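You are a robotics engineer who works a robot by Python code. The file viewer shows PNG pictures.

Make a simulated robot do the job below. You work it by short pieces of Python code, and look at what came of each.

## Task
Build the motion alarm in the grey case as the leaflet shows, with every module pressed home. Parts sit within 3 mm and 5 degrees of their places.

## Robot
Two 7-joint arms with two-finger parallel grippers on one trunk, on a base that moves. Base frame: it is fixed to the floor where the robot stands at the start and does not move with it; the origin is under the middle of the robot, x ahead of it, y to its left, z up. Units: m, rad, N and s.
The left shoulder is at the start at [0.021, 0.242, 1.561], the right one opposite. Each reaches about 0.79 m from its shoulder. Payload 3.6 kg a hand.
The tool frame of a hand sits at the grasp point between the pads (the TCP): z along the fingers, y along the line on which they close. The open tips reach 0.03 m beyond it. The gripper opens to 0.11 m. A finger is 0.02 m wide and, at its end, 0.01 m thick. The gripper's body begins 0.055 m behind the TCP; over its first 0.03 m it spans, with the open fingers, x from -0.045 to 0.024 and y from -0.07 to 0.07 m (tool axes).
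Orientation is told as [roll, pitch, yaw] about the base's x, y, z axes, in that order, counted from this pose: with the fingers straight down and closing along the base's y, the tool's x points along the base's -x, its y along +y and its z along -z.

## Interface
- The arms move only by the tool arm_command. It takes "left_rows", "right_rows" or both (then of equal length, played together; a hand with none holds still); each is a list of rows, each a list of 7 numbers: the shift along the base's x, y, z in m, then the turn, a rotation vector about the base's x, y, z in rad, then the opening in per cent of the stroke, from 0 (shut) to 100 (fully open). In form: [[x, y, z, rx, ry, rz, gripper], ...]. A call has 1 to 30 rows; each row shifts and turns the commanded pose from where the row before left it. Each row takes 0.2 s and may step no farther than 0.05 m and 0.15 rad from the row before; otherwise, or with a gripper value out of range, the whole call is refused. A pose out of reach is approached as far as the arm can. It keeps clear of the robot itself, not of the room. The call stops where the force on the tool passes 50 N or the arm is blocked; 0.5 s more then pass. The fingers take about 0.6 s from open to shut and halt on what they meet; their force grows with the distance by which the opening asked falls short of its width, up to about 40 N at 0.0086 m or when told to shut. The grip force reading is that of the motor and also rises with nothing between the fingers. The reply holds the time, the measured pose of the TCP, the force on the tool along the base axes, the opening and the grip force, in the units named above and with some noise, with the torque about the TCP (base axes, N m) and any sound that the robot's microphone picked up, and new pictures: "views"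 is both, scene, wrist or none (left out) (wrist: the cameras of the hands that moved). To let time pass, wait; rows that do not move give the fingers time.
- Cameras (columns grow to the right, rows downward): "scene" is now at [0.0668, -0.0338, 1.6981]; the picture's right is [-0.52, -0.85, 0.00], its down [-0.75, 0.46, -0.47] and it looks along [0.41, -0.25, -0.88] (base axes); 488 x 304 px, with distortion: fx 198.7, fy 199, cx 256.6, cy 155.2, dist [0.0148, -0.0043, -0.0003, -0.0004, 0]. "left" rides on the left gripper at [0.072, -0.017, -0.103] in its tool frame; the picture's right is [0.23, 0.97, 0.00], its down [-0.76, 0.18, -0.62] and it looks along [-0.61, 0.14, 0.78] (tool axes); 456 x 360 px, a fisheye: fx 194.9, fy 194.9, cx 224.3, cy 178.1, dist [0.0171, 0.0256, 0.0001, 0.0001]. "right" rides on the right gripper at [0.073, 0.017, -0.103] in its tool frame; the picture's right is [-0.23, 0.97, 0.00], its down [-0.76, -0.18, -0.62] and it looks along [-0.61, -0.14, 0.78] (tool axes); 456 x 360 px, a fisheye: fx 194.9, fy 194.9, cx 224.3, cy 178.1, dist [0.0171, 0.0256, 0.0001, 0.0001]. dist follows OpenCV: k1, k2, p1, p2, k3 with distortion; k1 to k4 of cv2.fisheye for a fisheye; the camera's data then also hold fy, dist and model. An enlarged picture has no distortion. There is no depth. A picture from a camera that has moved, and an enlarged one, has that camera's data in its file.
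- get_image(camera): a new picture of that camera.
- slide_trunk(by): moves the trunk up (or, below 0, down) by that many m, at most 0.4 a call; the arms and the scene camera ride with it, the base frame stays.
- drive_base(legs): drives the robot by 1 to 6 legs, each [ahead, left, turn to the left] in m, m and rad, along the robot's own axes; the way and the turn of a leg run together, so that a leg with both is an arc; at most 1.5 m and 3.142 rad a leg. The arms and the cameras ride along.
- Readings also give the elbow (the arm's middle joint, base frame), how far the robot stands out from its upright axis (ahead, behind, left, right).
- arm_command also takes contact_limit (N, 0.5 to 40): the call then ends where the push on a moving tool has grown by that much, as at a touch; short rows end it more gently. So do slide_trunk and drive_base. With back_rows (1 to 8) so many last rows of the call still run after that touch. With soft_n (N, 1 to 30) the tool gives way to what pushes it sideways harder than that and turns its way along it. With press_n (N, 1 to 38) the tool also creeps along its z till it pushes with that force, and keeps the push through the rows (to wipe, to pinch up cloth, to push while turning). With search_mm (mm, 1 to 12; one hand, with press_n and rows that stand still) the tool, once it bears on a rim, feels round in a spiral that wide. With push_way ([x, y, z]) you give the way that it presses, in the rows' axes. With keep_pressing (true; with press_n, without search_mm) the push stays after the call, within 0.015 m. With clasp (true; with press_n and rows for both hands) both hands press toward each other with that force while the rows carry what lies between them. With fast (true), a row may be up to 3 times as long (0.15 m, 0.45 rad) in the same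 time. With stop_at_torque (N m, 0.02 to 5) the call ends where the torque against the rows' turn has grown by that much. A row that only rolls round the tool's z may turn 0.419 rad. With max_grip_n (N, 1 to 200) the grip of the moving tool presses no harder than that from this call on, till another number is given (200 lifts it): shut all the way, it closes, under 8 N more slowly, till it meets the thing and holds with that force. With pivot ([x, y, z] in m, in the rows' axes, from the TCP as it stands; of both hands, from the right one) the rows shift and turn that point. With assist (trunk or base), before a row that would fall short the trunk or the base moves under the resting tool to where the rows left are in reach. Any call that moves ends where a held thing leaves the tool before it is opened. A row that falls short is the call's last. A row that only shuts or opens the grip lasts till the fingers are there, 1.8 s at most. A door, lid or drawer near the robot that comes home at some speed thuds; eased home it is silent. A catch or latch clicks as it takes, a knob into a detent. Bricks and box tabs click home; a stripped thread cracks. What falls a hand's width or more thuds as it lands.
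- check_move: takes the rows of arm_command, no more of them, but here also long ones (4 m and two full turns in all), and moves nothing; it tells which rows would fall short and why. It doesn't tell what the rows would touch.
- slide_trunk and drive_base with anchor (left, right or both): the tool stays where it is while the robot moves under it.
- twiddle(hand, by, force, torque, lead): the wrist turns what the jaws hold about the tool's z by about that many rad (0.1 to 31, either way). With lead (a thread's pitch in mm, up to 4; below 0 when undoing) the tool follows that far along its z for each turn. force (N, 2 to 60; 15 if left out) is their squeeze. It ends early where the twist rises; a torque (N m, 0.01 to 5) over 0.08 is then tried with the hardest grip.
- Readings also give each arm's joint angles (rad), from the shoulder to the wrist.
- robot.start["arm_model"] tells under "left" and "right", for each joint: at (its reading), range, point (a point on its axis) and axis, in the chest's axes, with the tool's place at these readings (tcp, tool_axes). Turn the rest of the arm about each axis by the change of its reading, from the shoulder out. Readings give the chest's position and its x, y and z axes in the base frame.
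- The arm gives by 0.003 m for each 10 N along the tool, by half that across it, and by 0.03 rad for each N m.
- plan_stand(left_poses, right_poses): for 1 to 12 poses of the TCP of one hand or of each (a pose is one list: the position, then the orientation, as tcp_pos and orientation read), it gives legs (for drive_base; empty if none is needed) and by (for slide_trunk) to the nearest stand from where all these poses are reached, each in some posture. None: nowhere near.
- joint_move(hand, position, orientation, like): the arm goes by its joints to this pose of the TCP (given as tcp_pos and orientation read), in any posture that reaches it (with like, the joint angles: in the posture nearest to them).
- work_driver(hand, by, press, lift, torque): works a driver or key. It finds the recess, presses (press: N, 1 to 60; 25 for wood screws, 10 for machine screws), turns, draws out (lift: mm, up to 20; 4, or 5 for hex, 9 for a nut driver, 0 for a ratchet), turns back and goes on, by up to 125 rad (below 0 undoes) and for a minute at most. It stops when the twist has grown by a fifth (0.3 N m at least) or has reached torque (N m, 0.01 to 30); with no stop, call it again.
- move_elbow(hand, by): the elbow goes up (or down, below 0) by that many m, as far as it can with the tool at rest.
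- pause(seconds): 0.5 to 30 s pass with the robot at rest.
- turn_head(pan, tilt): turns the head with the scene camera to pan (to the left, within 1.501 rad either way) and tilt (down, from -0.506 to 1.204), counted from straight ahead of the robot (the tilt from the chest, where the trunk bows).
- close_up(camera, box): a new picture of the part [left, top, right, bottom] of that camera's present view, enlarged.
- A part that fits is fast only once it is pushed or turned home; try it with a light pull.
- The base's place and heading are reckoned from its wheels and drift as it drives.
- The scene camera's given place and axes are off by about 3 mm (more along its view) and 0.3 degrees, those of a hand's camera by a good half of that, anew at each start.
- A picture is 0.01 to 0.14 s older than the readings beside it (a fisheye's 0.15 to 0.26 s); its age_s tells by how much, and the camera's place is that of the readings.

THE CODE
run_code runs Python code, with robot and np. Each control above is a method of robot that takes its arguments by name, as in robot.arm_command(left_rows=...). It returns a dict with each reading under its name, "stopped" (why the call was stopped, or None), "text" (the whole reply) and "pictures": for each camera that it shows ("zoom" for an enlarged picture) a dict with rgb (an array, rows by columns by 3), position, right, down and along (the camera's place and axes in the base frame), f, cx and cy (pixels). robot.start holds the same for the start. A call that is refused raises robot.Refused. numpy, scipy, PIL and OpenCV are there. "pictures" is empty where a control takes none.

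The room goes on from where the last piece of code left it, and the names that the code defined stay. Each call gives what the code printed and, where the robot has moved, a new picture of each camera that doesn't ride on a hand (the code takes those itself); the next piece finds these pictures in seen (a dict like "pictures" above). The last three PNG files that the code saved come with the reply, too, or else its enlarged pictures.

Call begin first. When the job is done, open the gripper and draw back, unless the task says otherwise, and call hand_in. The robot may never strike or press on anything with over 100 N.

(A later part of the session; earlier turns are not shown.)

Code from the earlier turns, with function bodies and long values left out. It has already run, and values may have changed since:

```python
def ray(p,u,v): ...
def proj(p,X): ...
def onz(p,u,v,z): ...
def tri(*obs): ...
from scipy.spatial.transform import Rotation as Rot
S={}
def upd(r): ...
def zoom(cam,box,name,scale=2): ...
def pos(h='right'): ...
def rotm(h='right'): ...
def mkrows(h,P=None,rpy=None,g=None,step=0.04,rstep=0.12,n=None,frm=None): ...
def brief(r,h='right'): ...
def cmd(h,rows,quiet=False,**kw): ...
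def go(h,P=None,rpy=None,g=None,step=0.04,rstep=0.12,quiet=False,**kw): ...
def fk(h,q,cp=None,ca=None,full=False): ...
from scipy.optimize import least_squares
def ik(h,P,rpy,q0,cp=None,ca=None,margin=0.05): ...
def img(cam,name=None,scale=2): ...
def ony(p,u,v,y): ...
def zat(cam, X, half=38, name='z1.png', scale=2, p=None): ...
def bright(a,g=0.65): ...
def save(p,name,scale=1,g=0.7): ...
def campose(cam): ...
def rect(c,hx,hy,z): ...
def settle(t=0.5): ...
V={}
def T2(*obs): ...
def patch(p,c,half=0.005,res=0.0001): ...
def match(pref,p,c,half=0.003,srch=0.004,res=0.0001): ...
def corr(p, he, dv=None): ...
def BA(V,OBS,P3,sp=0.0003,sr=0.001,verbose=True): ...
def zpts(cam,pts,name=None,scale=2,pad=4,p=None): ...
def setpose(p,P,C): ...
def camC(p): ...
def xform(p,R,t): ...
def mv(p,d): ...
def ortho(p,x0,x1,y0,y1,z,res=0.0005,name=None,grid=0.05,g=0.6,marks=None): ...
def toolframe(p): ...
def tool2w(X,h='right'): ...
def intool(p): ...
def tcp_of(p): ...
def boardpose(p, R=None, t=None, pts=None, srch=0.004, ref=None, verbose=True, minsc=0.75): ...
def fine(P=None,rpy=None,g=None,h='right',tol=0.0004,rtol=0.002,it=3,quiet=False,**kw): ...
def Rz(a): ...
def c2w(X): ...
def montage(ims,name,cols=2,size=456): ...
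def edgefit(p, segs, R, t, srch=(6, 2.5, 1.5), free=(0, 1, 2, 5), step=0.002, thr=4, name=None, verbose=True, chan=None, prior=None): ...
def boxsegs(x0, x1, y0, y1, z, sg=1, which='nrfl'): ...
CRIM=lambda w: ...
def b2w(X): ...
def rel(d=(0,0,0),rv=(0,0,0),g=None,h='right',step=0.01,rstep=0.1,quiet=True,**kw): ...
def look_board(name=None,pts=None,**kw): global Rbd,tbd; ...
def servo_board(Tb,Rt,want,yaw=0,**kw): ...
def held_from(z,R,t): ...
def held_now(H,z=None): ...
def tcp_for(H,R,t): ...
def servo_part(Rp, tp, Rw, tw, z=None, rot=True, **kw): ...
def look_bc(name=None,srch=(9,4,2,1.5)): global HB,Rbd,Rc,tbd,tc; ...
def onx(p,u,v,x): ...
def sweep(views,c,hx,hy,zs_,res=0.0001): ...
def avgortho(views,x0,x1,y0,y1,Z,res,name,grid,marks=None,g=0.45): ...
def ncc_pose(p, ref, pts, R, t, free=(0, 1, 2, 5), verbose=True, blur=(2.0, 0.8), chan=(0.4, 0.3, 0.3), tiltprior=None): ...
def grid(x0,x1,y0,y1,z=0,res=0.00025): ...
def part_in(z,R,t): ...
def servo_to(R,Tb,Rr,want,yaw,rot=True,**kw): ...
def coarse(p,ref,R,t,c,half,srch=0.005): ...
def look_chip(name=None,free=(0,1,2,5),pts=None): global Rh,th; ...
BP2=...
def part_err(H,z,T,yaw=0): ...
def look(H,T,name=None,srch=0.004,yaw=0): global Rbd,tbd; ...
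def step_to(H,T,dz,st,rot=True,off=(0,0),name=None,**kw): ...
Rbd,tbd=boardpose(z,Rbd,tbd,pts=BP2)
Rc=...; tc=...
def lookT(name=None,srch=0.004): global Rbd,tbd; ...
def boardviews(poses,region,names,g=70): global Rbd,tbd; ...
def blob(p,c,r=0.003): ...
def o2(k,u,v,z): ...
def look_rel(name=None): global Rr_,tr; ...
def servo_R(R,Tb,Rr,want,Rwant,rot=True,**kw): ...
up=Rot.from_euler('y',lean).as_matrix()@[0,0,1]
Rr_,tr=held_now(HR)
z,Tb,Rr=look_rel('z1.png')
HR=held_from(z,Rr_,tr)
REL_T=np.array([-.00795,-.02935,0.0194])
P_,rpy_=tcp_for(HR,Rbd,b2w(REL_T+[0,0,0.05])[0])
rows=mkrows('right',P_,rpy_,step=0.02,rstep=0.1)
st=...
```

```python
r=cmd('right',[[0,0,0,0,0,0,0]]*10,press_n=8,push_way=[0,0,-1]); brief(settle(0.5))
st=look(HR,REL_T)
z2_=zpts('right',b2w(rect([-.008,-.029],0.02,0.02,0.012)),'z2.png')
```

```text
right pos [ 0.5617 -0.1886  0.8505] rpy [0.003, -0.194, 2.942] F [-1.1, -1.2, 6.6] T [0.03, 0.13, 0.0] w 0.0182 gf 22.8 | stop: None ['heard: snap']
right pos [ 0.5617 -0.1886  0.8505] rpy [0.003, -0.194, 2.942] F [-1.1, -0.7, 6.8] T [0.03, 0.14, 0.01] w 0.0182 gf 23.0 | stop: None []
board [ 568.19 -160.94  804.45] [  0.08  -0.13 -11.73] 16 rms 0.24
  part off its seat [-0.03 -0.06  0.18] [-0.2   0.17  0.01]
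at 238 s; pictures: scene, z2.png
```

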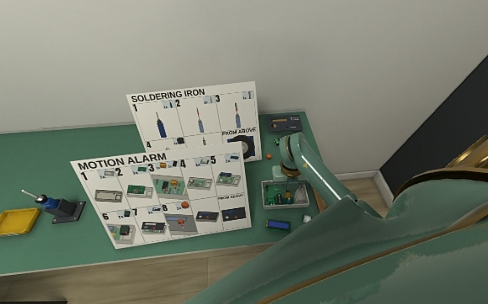

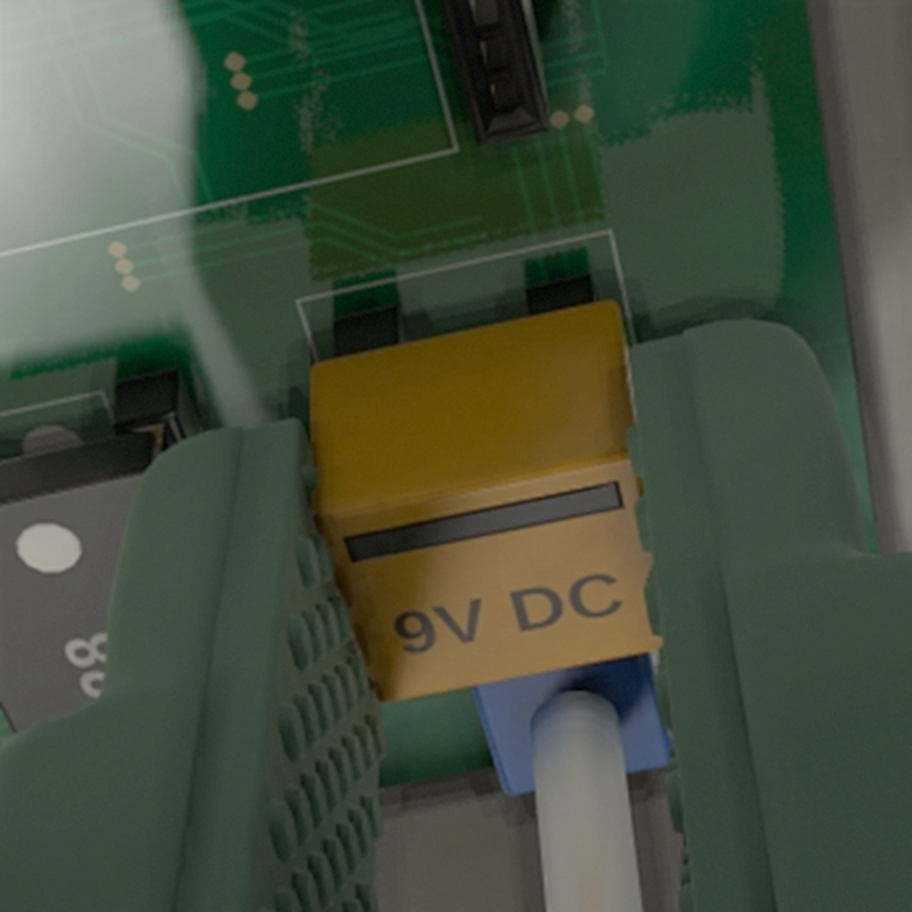

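```python
def board_vs_case(which='nrlf',name=None,segs=None,free=(0,1,2,5)):
    global Rbd,tbd,Rc,tc
    z=zpts('right',b2w([[a,b,0.02] for a in(-.052,.052) for b in (.062,-.102)]))
    Rbd,tbd=boardpose(z,Rbd,tbd,pts=BP2)
    Rc,tc=edgefit(z,CRIM(which) if segs is None else segs,Rz(Rot.from_matrix(Rbd).as_euler('xyz')[2]),tbd,srch=(9,4,2,1.5),free=free,name=name)
    print('  board in case',np.round((tbd-tc)@Rc*1000,2),np.round(np.degrees(Rot.from_matrix(Rc.T@Rbd).as_euler('xyz')),2)); return z
sg=boxsegs(-.0486,.0486,-.09925,.0587,0.0207,1,'f')+boxsegs(-.02,.0486,-.09925,.0587,0.0207,1,'rl')
board_vs_case(segs=sg)
rel([0,0,0.005],step=0.001,quiet=False,contact_limit=14); brief(settle(0.8))
board_vs_case(segs=sg,name='e1.png'); st=look(HR,REL_T,'z1.png')
```

```text
board [ 568.44 -161.    804.63] [  0.1   -0.3  -11.71] 10 rms 0.12
fit [ 568.49 -160.65  804.56] [  0.    0.  -11.7] n 111/146 med 0.06 px
  board in case [ 0.02 -0.36  0.07] [ 0.1  -0.3  -0.02]
right pos [ 0.564  -0.1888  0.8519] rpy [0.002, -0.191, 2.94] F [0.7, -1.0, -0.8] T [-0.02, 0.0, 0.06] w 0.0182 gf 22.5 | stop: None []
right pos [ 0.564  -0.1888  0.8519] rpy [0.002, -0.191, 2.94] F [-0.6, -0.1, -1.0] T [-0.02, -0.01, -0.01] w 0.0182 gf 22.3 | stop: None []
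board [ 569.   -161.17  807.19] [  0.04  -0.54 -11.83] 11 rms 0.22
fit [ 568.45 -160.38  805.24] [  0.    0.  -11.8] n 103/146 med 0.06 px
  board in case [ 0.7  -0.66  1.95] [ 0.04 -0.54 -0.03]
board [ 568.8  -161.11  807.09] [  0.1   -0.43 -11.79] 15 rms 0.34
  part off its seat [-0.11 -0.06  0.05] [-0.08  0.25  0.02]
at 240 s; pictures: scene, e1.png, z1.png
```

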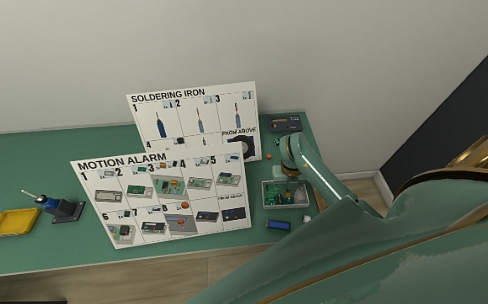

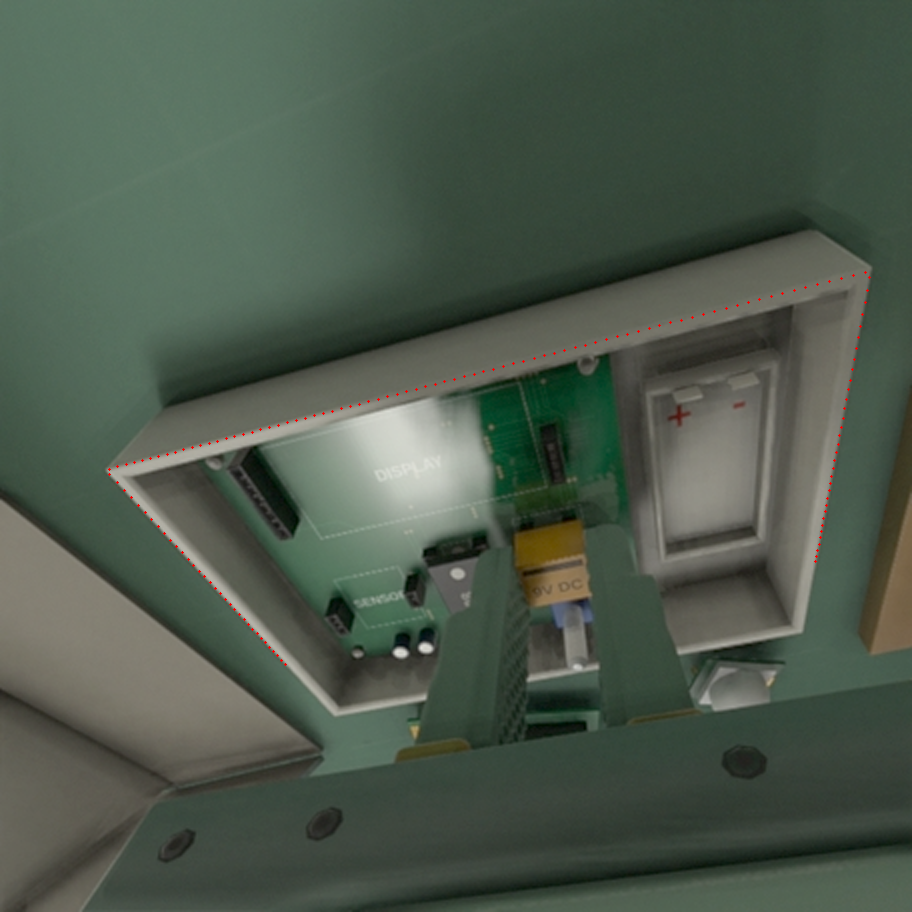

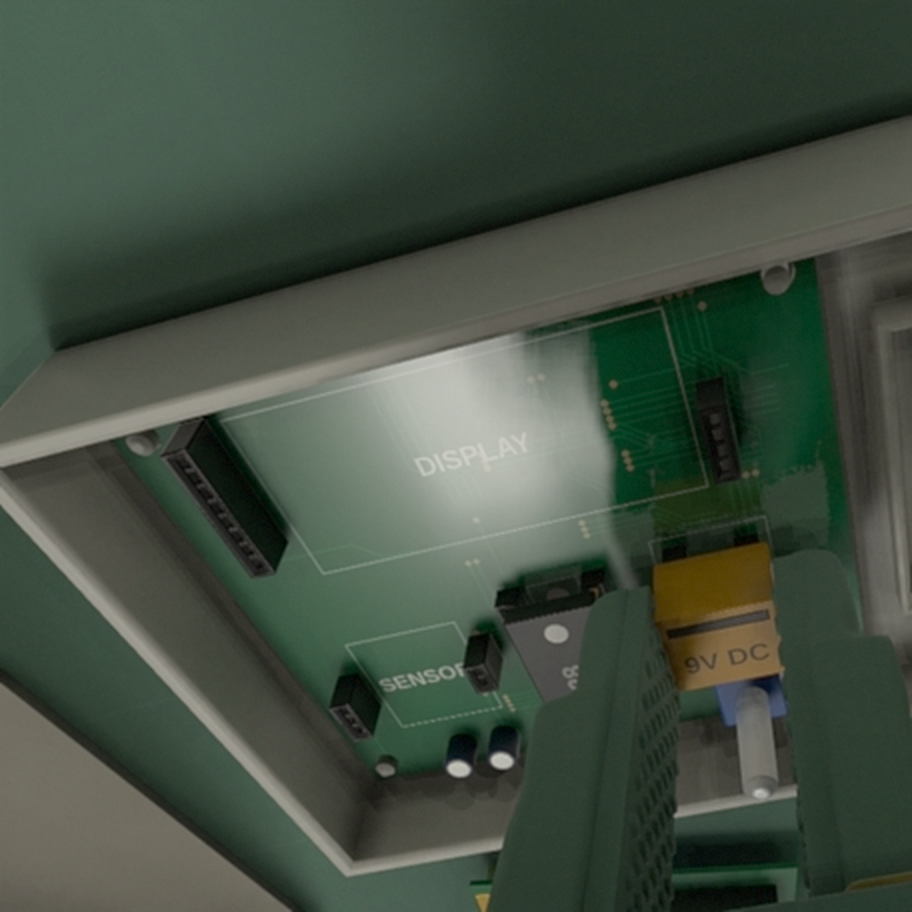

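```python
r=rel([0,0,-0.006],step=0.0007,quiet=False,contact_limit=4); brief(settle(0.6))
board_vs_case(segs=sg)
cmd('right',[[0,0,0,0,0,0,21]]); settle(0.5)
rel([0,0,0.05],step=0.008,quiet=False)
W=b2w([0.016,0.0,0.075])[0]
fine(W,[0,0,1.37],g=0,it=1,max_grip_n=15)
z,Tb,Rr=lookT()
for Z in (0.05,0.037):
    servo_to(Rbd,Tb,Rr,[.016,0,Z],np.pi/2,step=0.008,contact_limit=6); z,Tb,Rr=lookT()
r=rel([0,0,-0.008],step=0.001,contact_limit=4); settle(0.5); z,Tb,Rr=lookT()
r=cmd('right',[[0,0,0,0,0,0,0]]*12,press_n=28); z,Tb,Rr=lookT('z1.png')
rel([0,0,0.06],step=0.008,quiet=False)
```

```text
right pos [ 0.5621 -0.188   0.8507] rpy [0.002, -0.193, 2.94] F [-0.4, -0.6, 0.7] T [0.03, 0.02, -0.01] w 0.0182 gf 23.0 | stop: stopped in row 7 (right hand): the force on the tool changed by as much as was asked; the commanded pose now lies on the row's line, as far along as the tool got ["stopped in row 7 (right hand): the force on the tool changed by as much as was asked; the commanded pose now lies on the row's line, as far along as the tool got"]
right pos [ 0.5621 -0.188   0.8507] rpy [0.002, -0.193, 2.94] F [1.1, 0.8, 0.4] T [0.05, 0.02, -0.03] w 0.0182 gf 22.4 | stop: None []
board [ 568.69 -160.15  805.05] [  0.05  -0.33 -11.83] 10 rms 0.18
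fit [ 568.36 -160.13  804.91] [  0.     0.   -11.81] n 102/146 med 0.03 px
  board in case [0.32 0.05 0.14] [ 0.05 -0.33 -0.01]
right pos [ 0.5619 -0.1888  0.8505] rpy [0.002, -0.195, 2.941] F [-0.2, -0.7, 0.2] T [0.04, 0.04, 0.02] w 0.0233 gf 0.1 | stop: None []
right pos [ 0.5623 -0.1879  0.8997] rpy [0.002, -0.194, 2.941] F [-0.9, -0.3, 0.0] T [0.01, 0.03, 0.03] w 0.0233 gf 0.0 | stop: None []
right pos [ 0.5835 -0.1651  0.8796] rpy [-0.003, 0.001, 1.374] F [-0.4, -0.4, -0.4] T [0.02, 0.01, -0.05] w 0.0001 gf 0.1 | stop: None []
board [ 570.88 -158.49  804.76] [  0.06  -0.14 -11.66] 19 rms 0.16
  tcp in part [12.77 -2.09 75.05] [-0.16  0.09 90.31]
board [ 571.23 -159.8   804.15] [ -0.04  -0.06 -11.68] 16 rms 0.00
  tcp in part [14.87 -0.28 49.96] [-0.17  0.13 89.9 ]
board [ 570.44 -158.42  805.23] [ -0.07   0.09 -11.67] 15 rms 0.11
  tcp in part [16.3   0.16 36.78] [ 0.15 -0.36 89.93]
right pos [ 0.588  -0.1636  0.839 ] rpy [0.006, -0.004, 1.365] F [-0.6, 0.1, 0.9] T [-0.01, 0.01, -0.02] w 0.0001 gf 0.0 | stop: stopped in row 6 (right hand): the force on the tool changed by as much as was asked; the commanded pose now lies on the row's line, as far along as the tool got ["stopped in row 6 (right hand): the force on the tool changed by as much as was asked; the commanded pose now lies on the row's line, as far along as the tool got"]
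board [ 570.83 -159.25  804.75] [ -0.07   0.1  -11.74] 14 rms 0.00
  tcp in part [16.73 -0.32 33.34] [ 0.25 -0.29 89.95]
right pos [ 0.5884 -0.1633  0.8385] rpy [0.0, -0.003, 1.366] F [-3.4, -1.6, 28.2] T [-0.1, 0.12, -0.02] w 0.0001 gf 0.0 | stop: None []
board [ 570.94 -158.91  805.34] [  0.03  -0.03 -11.67] 13 rms 0.00
  tcp in part [16.55 -0.25 33.16] [-0.01 -0.06 89.88]
right pos [ 0.5879 -0.164   0.8885] rpy [0.004, -0.005, 1.366] F [0.1, 0.5, 0.0] T [-0.01, 0.01, -0.02] w 0.0001 gf 0.1 | stop: None []
at 259 s; pictures: scene, z1.png
```

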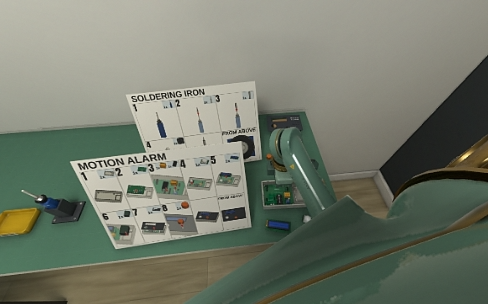

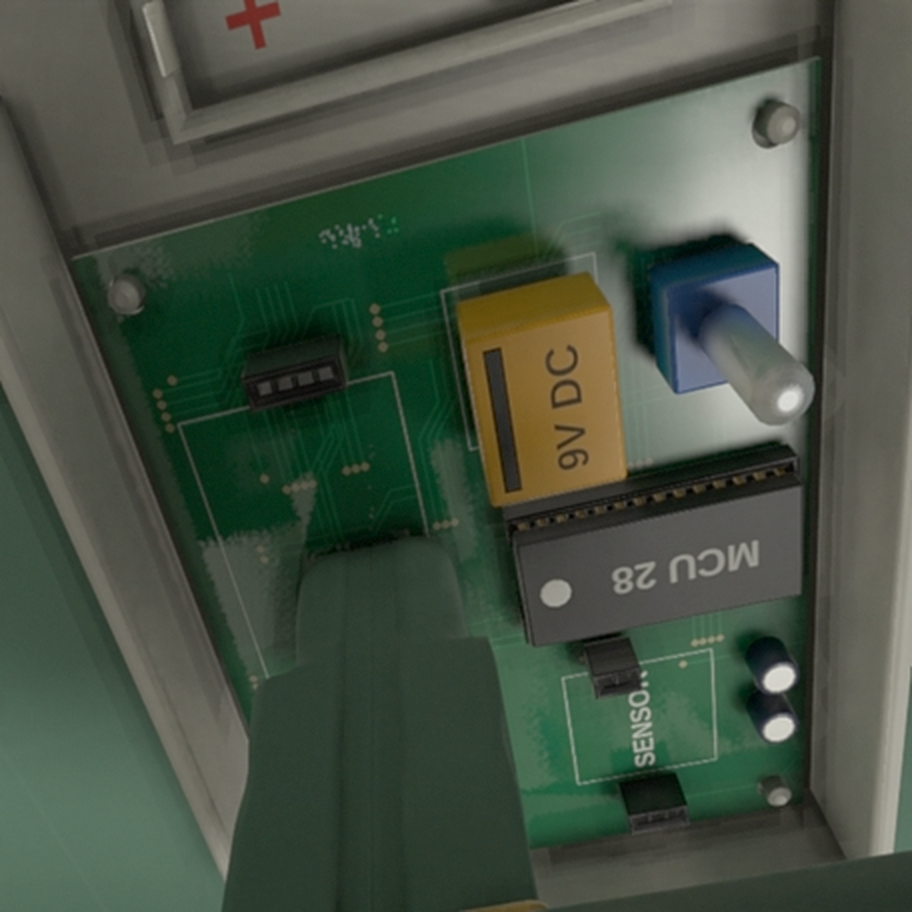

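```python
r=upd(robot.slide_trunk(by=0.06,anchor='both')); brief(r); print(S['right_joint angles'],S['right_elbow'],S['chest position'])
go('right',[0.53,-0.19,0.90],[0,0,2.6],g=60,quiet=True)
rows=mkrows('right',[0.47,-0.205,0.895],[0,0,4.1],step=0.02); print(robot.check_move(right_rows=rows)['text'])
cmd('right',rows); settle(0.5); print(S['right_joint angles'],S['right_elbow'])
p=img('right','r.png')
V['n2']=zpts('right',rect([0.45,-0.225],0.026,0.026,0.81),'z1.png',p=p)
save(V['n1'],'z2.png',2)
```

```text
right pos [ 0.5874 -0.1632  0.8886] rpy [0.005, -0.007, 1.366] F [-0.1, -0.1, 0.3] T [0.04, 0.0, -0.01] w 0.0001 gf 0.1 | stop: None []
[-0.017, -0.077, 0.166, 1.747, 2.37, 2.087, 1.183] [0.3012, -0.1983, 1.0736] [0.2045, 0.0031, 1.3852]
every row is in reach
right pos [ 0.4686 -0.2053  0.8968] rpy [0.001, 0.003, -2.186] F [0.5, -0.6, 0.7] T [-0.02, 0.05, 0.01] w 0.0663 gf 0.0 | stop: None []
[-0.449, 0.208, -0.023, 2.098, 2.676, 1.96, -1.178] [0.2039, -0.315, 1.1059]
at 267 s; pictures: scene, r.png, z1.png, z2.png
```

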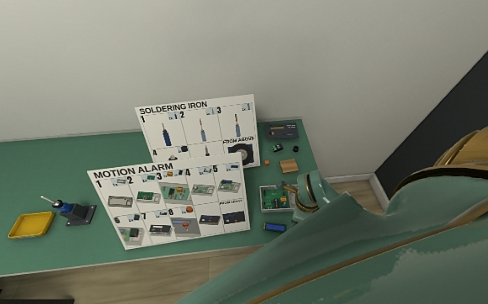

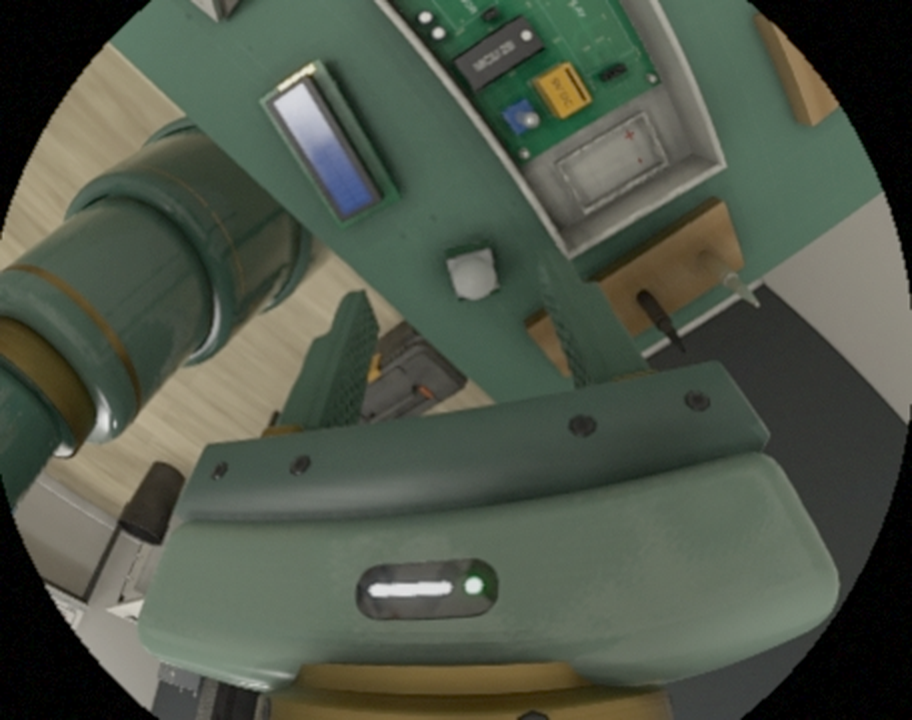

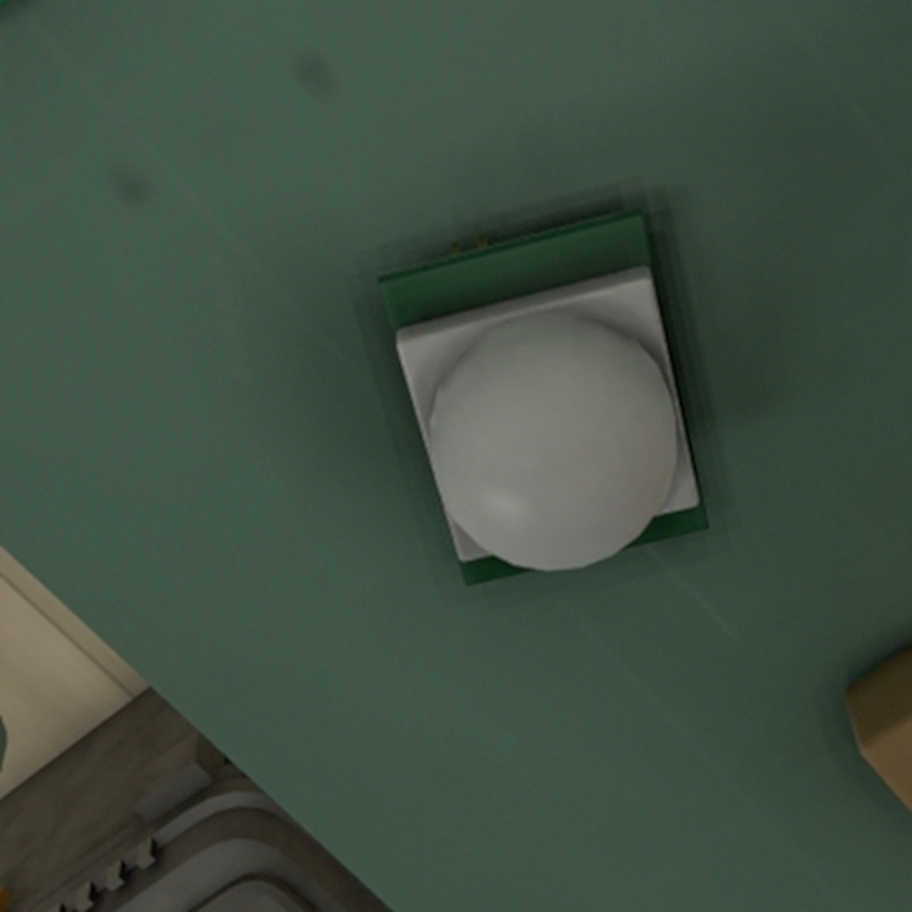

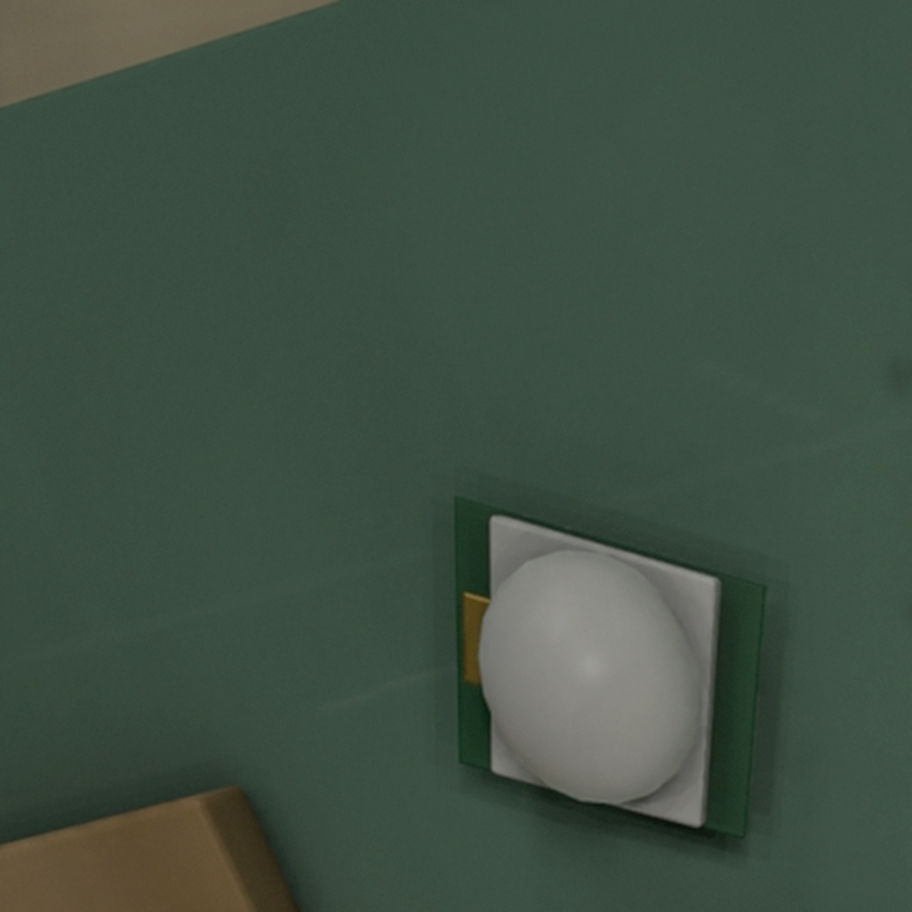

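```python
nc={'gL':[(456,496),(466,586)],'gR':[(459,763),(709,528)],'pL':[(766,586),(379,283)],'pR':[(746,836),(644,216)],'wgL':[(491,515),(459,562)],'wgR':[(490,772),(699,505)],'wpL':[(720,578),(397,345)],'wpR':[(704,828),(652,279)]}
for k,v in nc.items(): print(k,T2(('n1',*v[0]),('n2',*v[1])))
print('scratch',T2(('n1',322,710),('n2',735,636)))
for n,i in (('n1',0),('n2',1)):
  for ks,zt in ((('gL','gR','pL','pR'),0.8035),(('wgL','wgR','wpL','wpR'),0.8065)):
    a,b,c_,d_=[o2(n,*nc[k][i],zt) for k in ks]
    ax=(a+b-c_-d_)/2; ay=(a+c_-b-d_)/2
    print(n,zt,np.linalg.norm(ax),np.linalg.norm(ay),np.degrees(np.arctan2(ax[1],ax[0])),(a+b+c_+d_)/4)
```

```text
gL (array([ 0.4432, -0.232 ,  0.8079]), [0.2, 0.2])
gR (array([ 0.4632, -0.2453,  0.8077]), [0.2, 0.2])
pL (array([ 0.4608, -0.2054,  0.8076]), [0.3, 0.3])
pR (array([ 0.4806, -0.2186,  0.8078]), [0.5, 0.5])
wgL (array([ 0.4462, -0.2284,  0.8112]), [0.2, 0.2])
wgR (array([ 0.4652, -0.2414,  0.8106]), [0.2, 0.2])
wpL (array([ 0.4588, -0.2091,  0.8117]), [0.5, 0.5])
wpR (array([ 0.4781, -0.2216,  0.8121]), [0.5, 0.5])
scratch (array([ 0.4532, -0.2608,  0.7981]), [0.4, 0.4])
n1 0.8035 0.03263539637116188 0.024291540672543164 -123.03210892756015 [ 0.4617 -0.2262  0.8035]
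n1 0.8065 0.023893934680258026 0.02355478077127525 -122.88235932278751 [ 0.4618 -0.2261  0.8065]
n2 0.8035 0.032493107841813106 0.02444999754924256 -123.64084124651455 [ 0.4607 -0.2272  0.8035]
n2 0.8065 0.02328104834096893 0.02361154866193855 -123.72185083545284 [ 0.4606 -0.2273  0.8065]
at 267 s; pictures: none, as the robot has not moved
```

```python
a,b,c_,d_=[o2('n2',*nc[k][1],0.8068) for k in ('gL','gR','pL','pR')]
Rn=Rz(np.radians(-123.6)); tn=(a+b+c_+d_)/4     # frame: +X toward the gold end
PIRS=boxsegs(-.016,.016,-.012,.012,0,0,'n')+[((.016,-.012,0),(.016,-.008,0),0),((.016,.008,0),(.016,.012,0),0),((-.0155,.012,0),(-.012,.012,0),0),((-.0155,-.012,0),(-.012,-.012,0),0)]+boxsegs(-.0115,.0115,-.011,.011,0,0,'n')+boxsegs(-.011,.011,-.0115,.0115,0.0036,0,'r')
def look_pir(name=None,segs=None,free=(0,1,2,5),srch=(14,6,2.5,1.5)):
    global Rn,tn
    z=zpts('right',np.array(rect([0,0],0.024,0.022,0.002))@Rn.T+tn)
    Rn,tn=edgefit(z,segs or PIRS,Rn,tn,srch=srch,free=free,step=0.0007,name=name,thr=3)
    return (z,*part_in(z,Rn,tn))
wantp=np.array([0,0,0.028])
z,Tb,Rr=look_pir(free=(0,1,5),srch=(4,2.5,1.5))
servo_to(Rn,Tb,Rr,wantp+[0,0,0.028],0,g=33,step=0.01,contact_limit=6)
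z=zpts('right',np.array(rect([0,0],0.024,0.022,0.002))@Rn.T+tn,'z1.png')
ortho(xform(z,Rn.T,-Rn.T@tn),-.025,.025,-.025,.025,0,0.00006,'o1.png',0.005);
```

```text
fit [ 461.68 -225.83  806.8 ] [   0.      0.   -123.35] n 110/114 med 0.21 px
  tcp in part [-21.62  -5.73  88.06] [ 0.13  0.3  -2.16]
at 269 s; pictures: scene, z1.png, o1.png
```

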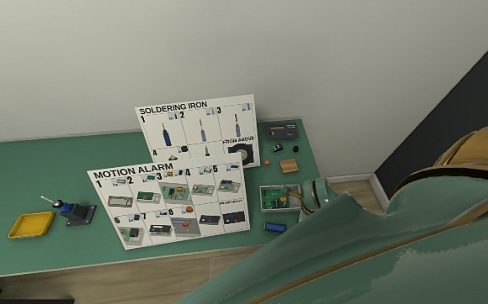

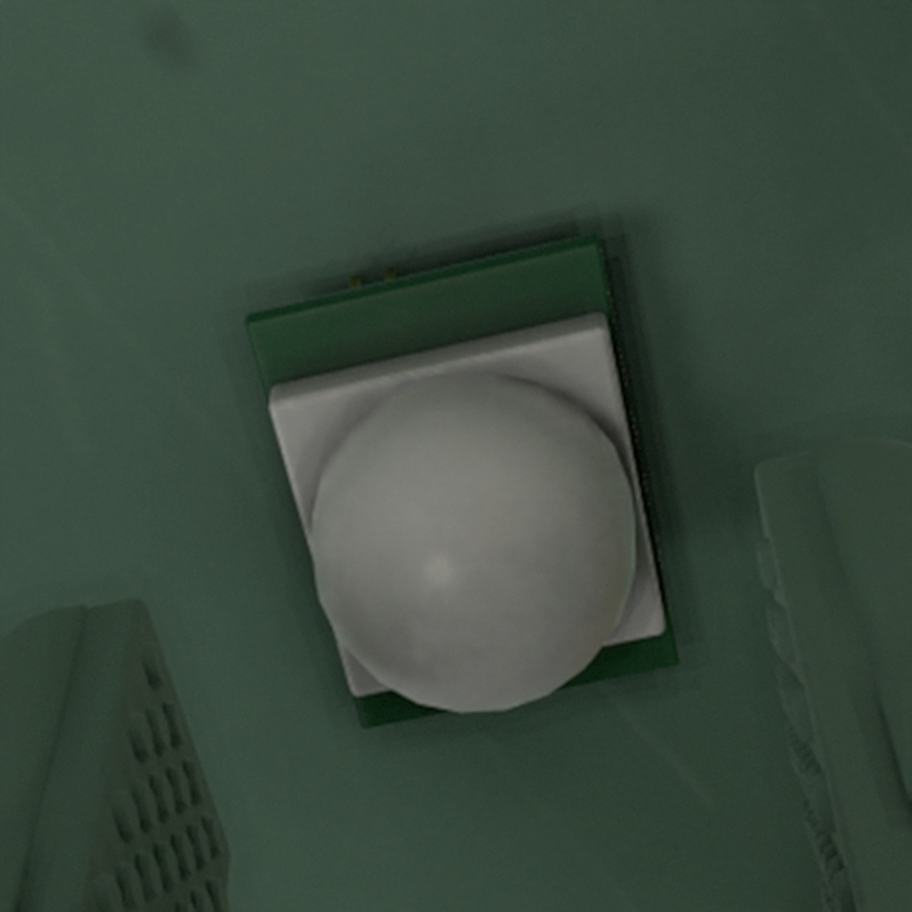

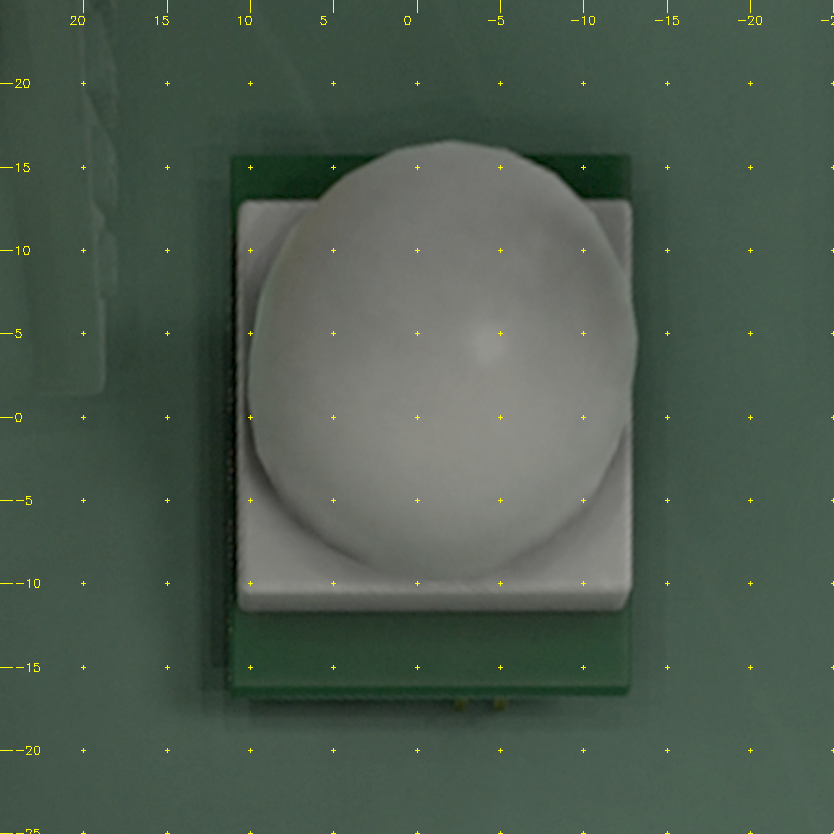

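```python
hb=0.0031
PIRS=boxsegs(-.0115,.0115,-.0105,.0105,0,1,'n')+boxsegs(-.0105,-.004,-.0115,.0115,hb,1,'rl')+boxsegs(.008,.011,-.0115,.0115,hb,1,'rl')+[((.0115,-.011,hb),(.0115,-.0095,hb),1),((.0115,.0075,hb),(.0115,.011,hb),1)]
z,Tb,Rr=look_pir('e1.png')
for dz in (0.012,0.003,0.0):
    r=servo_to(Rn,Tb,Rr,wantp+[0,0,dz],0,rot=dz>0.005,step=0.004,contact_limit=6); z,Tb,Rr=look_pir('e1.png')
    if r['stopped']: break
```

```text
fit [ 461.44 -225.01  807.98] [   0.      0.   -123.32] n 56/63 med 0.06 px
  tcp in part [ 0.34 -0.11 53.28] [-0.07 -0.05  0.11]
fit [ 462.3  -227.15  808.36] [   0.      0.   -123.27] n 56/63 med 0.05 px
  tcp in part [-0.24 -0.04 40.98] [-0.07 -0.03  0.08]
fit [ 462.24 -225.85  808.73] [   0.      0.   -123.38] n 56/63 med 0.05 px
  tcp in part [ 0.57  0.03 31.65] [-0.02 -0.07  0.1 ]
fit [ 462.12 -226.31  808.77] [   0.      0.   -123.35] n 56/63 med 0.04 px
  tcp in part [-0.45 -0.31 27.64] [-0.02 -0.01  0.08]
at 273 s; pictures: scene, e1.png
```

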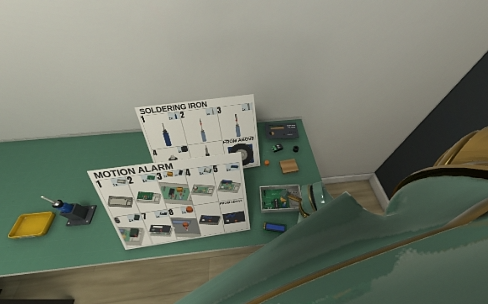

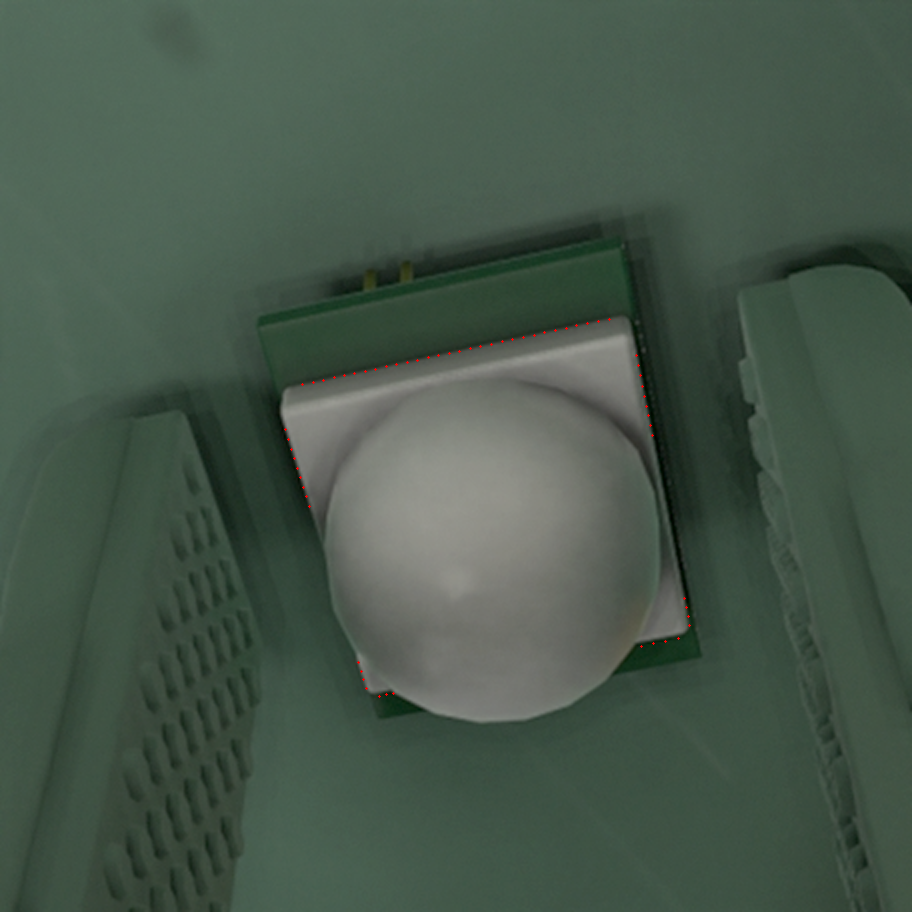

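```python
def pnp(p,X,UV2,R,t,free=(0,1,2,5)):
    X=np.array(X,float); UV=np.array(UV2,float)/2-.25; free=list(free)
    def app(x):
        d=np.zeros(6); d[free]=x; return Rot.from_rotvec(d[3:]).as_matrix()@R,t+d[:3]
    s=least_squares(lambda x:(proj(p,X@app(x)[0].T+app(x)[1])-UV).ravel(),np.zeros(len(free)),x_scale=1e-3); R2,t2=app(s.x)
    print('pnp',np.round(t2*1000,2),np.round(np.degrees(Rot.from_matrix(R2).as_euler('xyz')),2),np.round(s.fun,1)); return R2,t2
PC=[[-.016,-.012,0],[-.016,.012,0],[.016,.012,0],[.016,-.012,0]]
Rn2,tn2=pnp(z,PC,[(258,325),(620,246),(701,656),(381,718)],Rn,tn); part_in(z,Rn2,tn2)
q=xform(z,Rn2.T,-Rn2.T@tn2); print('pins',onx(q,370/2-.25,270/2-.25,-.0137),onx(q,406/2-.25,262/2-.25,-.0137))
cmd('right',[[0,0,0,0,0,0,0]],max_grip_n=20); brief(settle(0.6))
z=zpts('right',np.array(rect([0,0],0.024,0.022,0.002))@Rn.T+tn); HN=held_from(z,Rn2,tn2)
rel([0,0,0.02],step=0.005); brief(settle(0.6)); Rn,tn=held_now(HN)
zN=zpts('right',np.array(rect([0,0],0.024,0.022,0.002))@Rn.T+tn,'z1.png')
```

```text
pnp [ 461.5  -226.85  806.73] [   0.      0.   -123.21] [-0.2  0.5  0.4 -0.1  0.2 -0.2 -0.4 -0.3]
  tcp in part [-1.24 -0.09 29.67] [-0.02 -0.01 -0.06]
pins [-0.0137 -0.0054 -0.0103] [-0.0137 -0.0028 -0.0103]
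right pos [ 0.4635 -0.224   0.8374] rpy [0.0, -0.005, -2.152] F [-0.4, 0.0, -0.6] T [-0.03, -0.01, 0.02] w 0.0234 gf 18.3 | stop: None []
right pos [ 0.4635 -0.224   0.8374] rpy [0.0, -0.005, -2.152] F [-0.1, 0.8, 0.3] T [0.03, 0.0, 0.02] w 0.0234 gf 18.7 | stop: None []
right pos [ 0.4645 -0.2247  0.8572] rpy [0.0, -0.005, -2.152] F [1.3, 0.1, -0.5] T [0.03, 0.0, 0.0] w 0.0234 gf 18.3 | stop: None []
at 277 s; pictures: scene, z1.png
```

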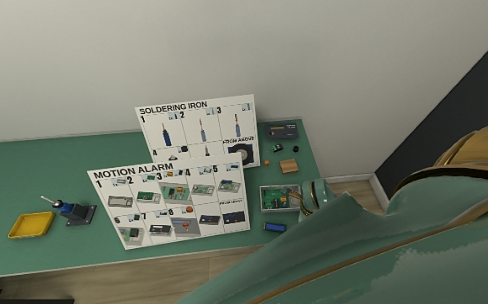

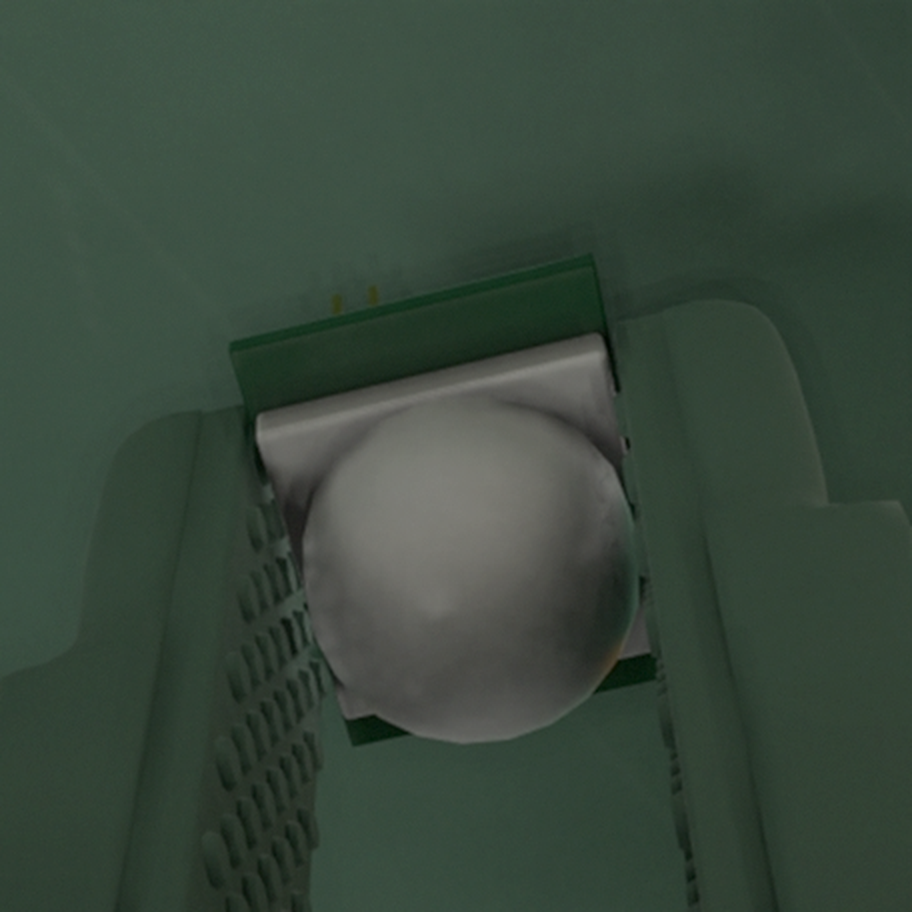

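```python
Rn,tn=held_now(HN,zN)
Rn,tn=pnp(zN,[PC[0],PC[1],PC[3]],[(231,351),(594,263),(352,746)],Rn,tn); part_in(zN,Rn,tn)
HN=held_from(zN,Rn,tn); print(HN)
PIR_T=np.array([-.0176,.02935,0.0115])
go('right',[pos()[0],pos()[1],0.895],step=0.02,quiet=True)
go('right',[0.52,-0.19,0.895],[0,0,2.8],step=0.02,rstep=0.1,quiet=True)
P_,rpy_=tcp_for(HN,Rbd@Rz(np.pi/2),b2w(PIR_T+[0,0,0.04])[0]); print(P_,rpy_)
rows=mkrows('right',P_,rpy_,step=0.02,rstep=0.1); print(robot.check_move(right_rows=rows)['text'])
cmd('right',rows); settle(0.5); print(S['right_joint angles'],S['right_elbow'])
def step_to(H,T,dz,st,rot=True,off=(0,0),name=None,yaw=0,**kw):
    z,Rp,tp,d,e=st
    kw.setdefault('contact_limit',6); kw.setdefault('step',0.005)
    r=servo_part(Rp,tp,Rbd@Rz(yaw),b2w(T+[off[0],off[1],dz])[0],z,rot=rot,**kw)
    h=[l for l in r['text'].split('\n') if 'heard' in l]
    if h: print(h)
    return r,look(H,T,name,yaw=yaw)
st=look(HN,PIR_T,'z1.png',srch=0.006,yaw=np.pi/2)
zr=zpts('scene',[pos()+d for d in ([.1,.1,-.08],[-.1,-.1,-.08],[.1,-.1,.2],[-.1,.1,.2])],'z2.png')
```

```text
pnp [ 462.07 -225.99  829.33] [   0.08   -0.08 -122.86] [-1.9 -0.8  0.8  1.6  1.3 -0.9]
  tcp in part [-0.6  -0.08 26.98] [-0.05 -0.03 -0.39]
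(array([[-1.    ,  0.0067, -0.0005],
       [ 0.0067,  1.    , -0.0008],
       [ 0.0005, -0.0008, -1.    ]]), array([-0.0006,  0.0001,  0.027 ]))
[ 0.5595 -0.1272  0.8838] [-0.0013 -0.0011  1.3603]
every row is in reach
right pos [ 0.5598 -0.1269  0.8838] rpy [0.0, -0.003, 1.357] F [-0.1, 0.0, 0.1] T [-0.02, 0.01, 0.02] w 0.0234 gf 18.3 | stop: None []
[-0.087, -0.054, -0.003, 1.778, 2.402, 2.046, 1.382] [0.2814, -0.2111, 1.0787]
board [ 571.42 -159.7   804.33] [ -0.01  -0.04 -11.75] 19 rms 0.22
  part off its seat [-1.99  2.69 40.34] [ 0.13 -0.03 -0.01]
at 285 s; pictures: scene, z1.png, z2.png
```

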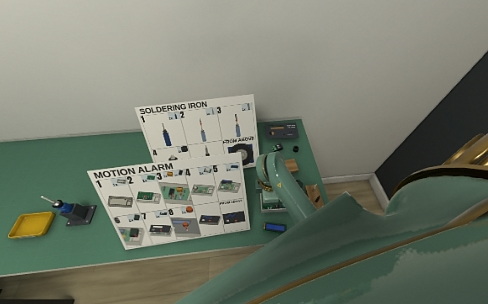

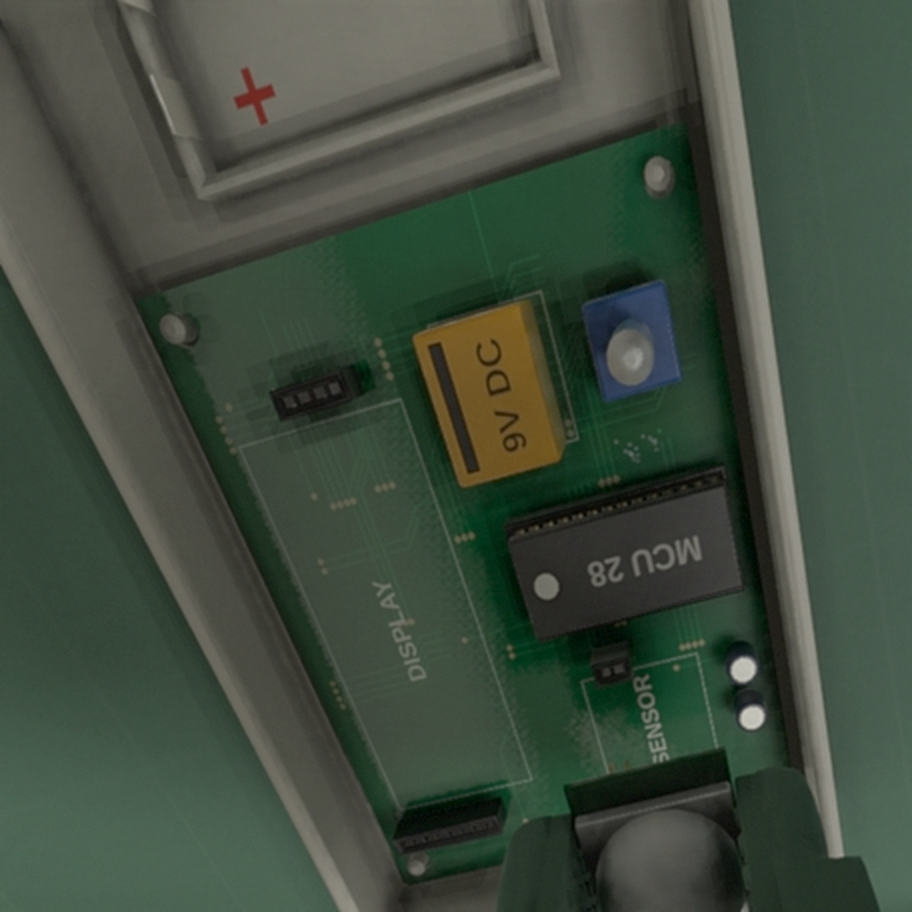

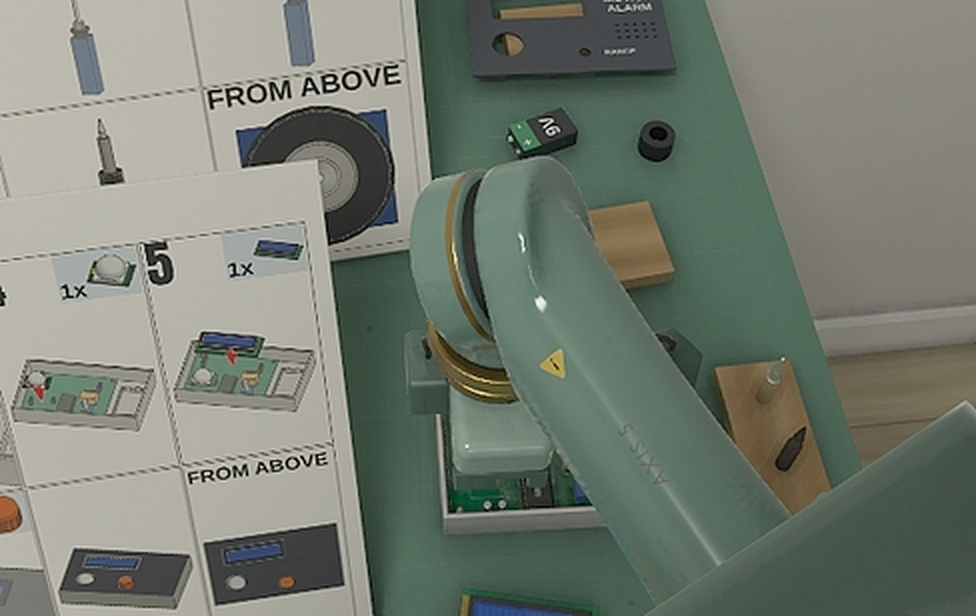

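```python
Rn,tn=held_now(HN)
zN2=zpts('right',np.array(rect([0,0],0.02,0.018,0.0))@Rn.T+tn,'z1.png')
Rt0=np.diag([-1.,1,-1]); t0=np.array([-0.00124,0,0.02967])
for i,zz in enumerate((zN,zN2)):
    q=xform(intool(zz),Rt0.T,-Rt0.T@t0); ortho(q,-.022,.022,-.018,.018,0,0.00005,'o%d.png'%(i+1),0.002,0.5)
```

```text
at 285 s; pictures: z1.png, o1.png, o2.png
```

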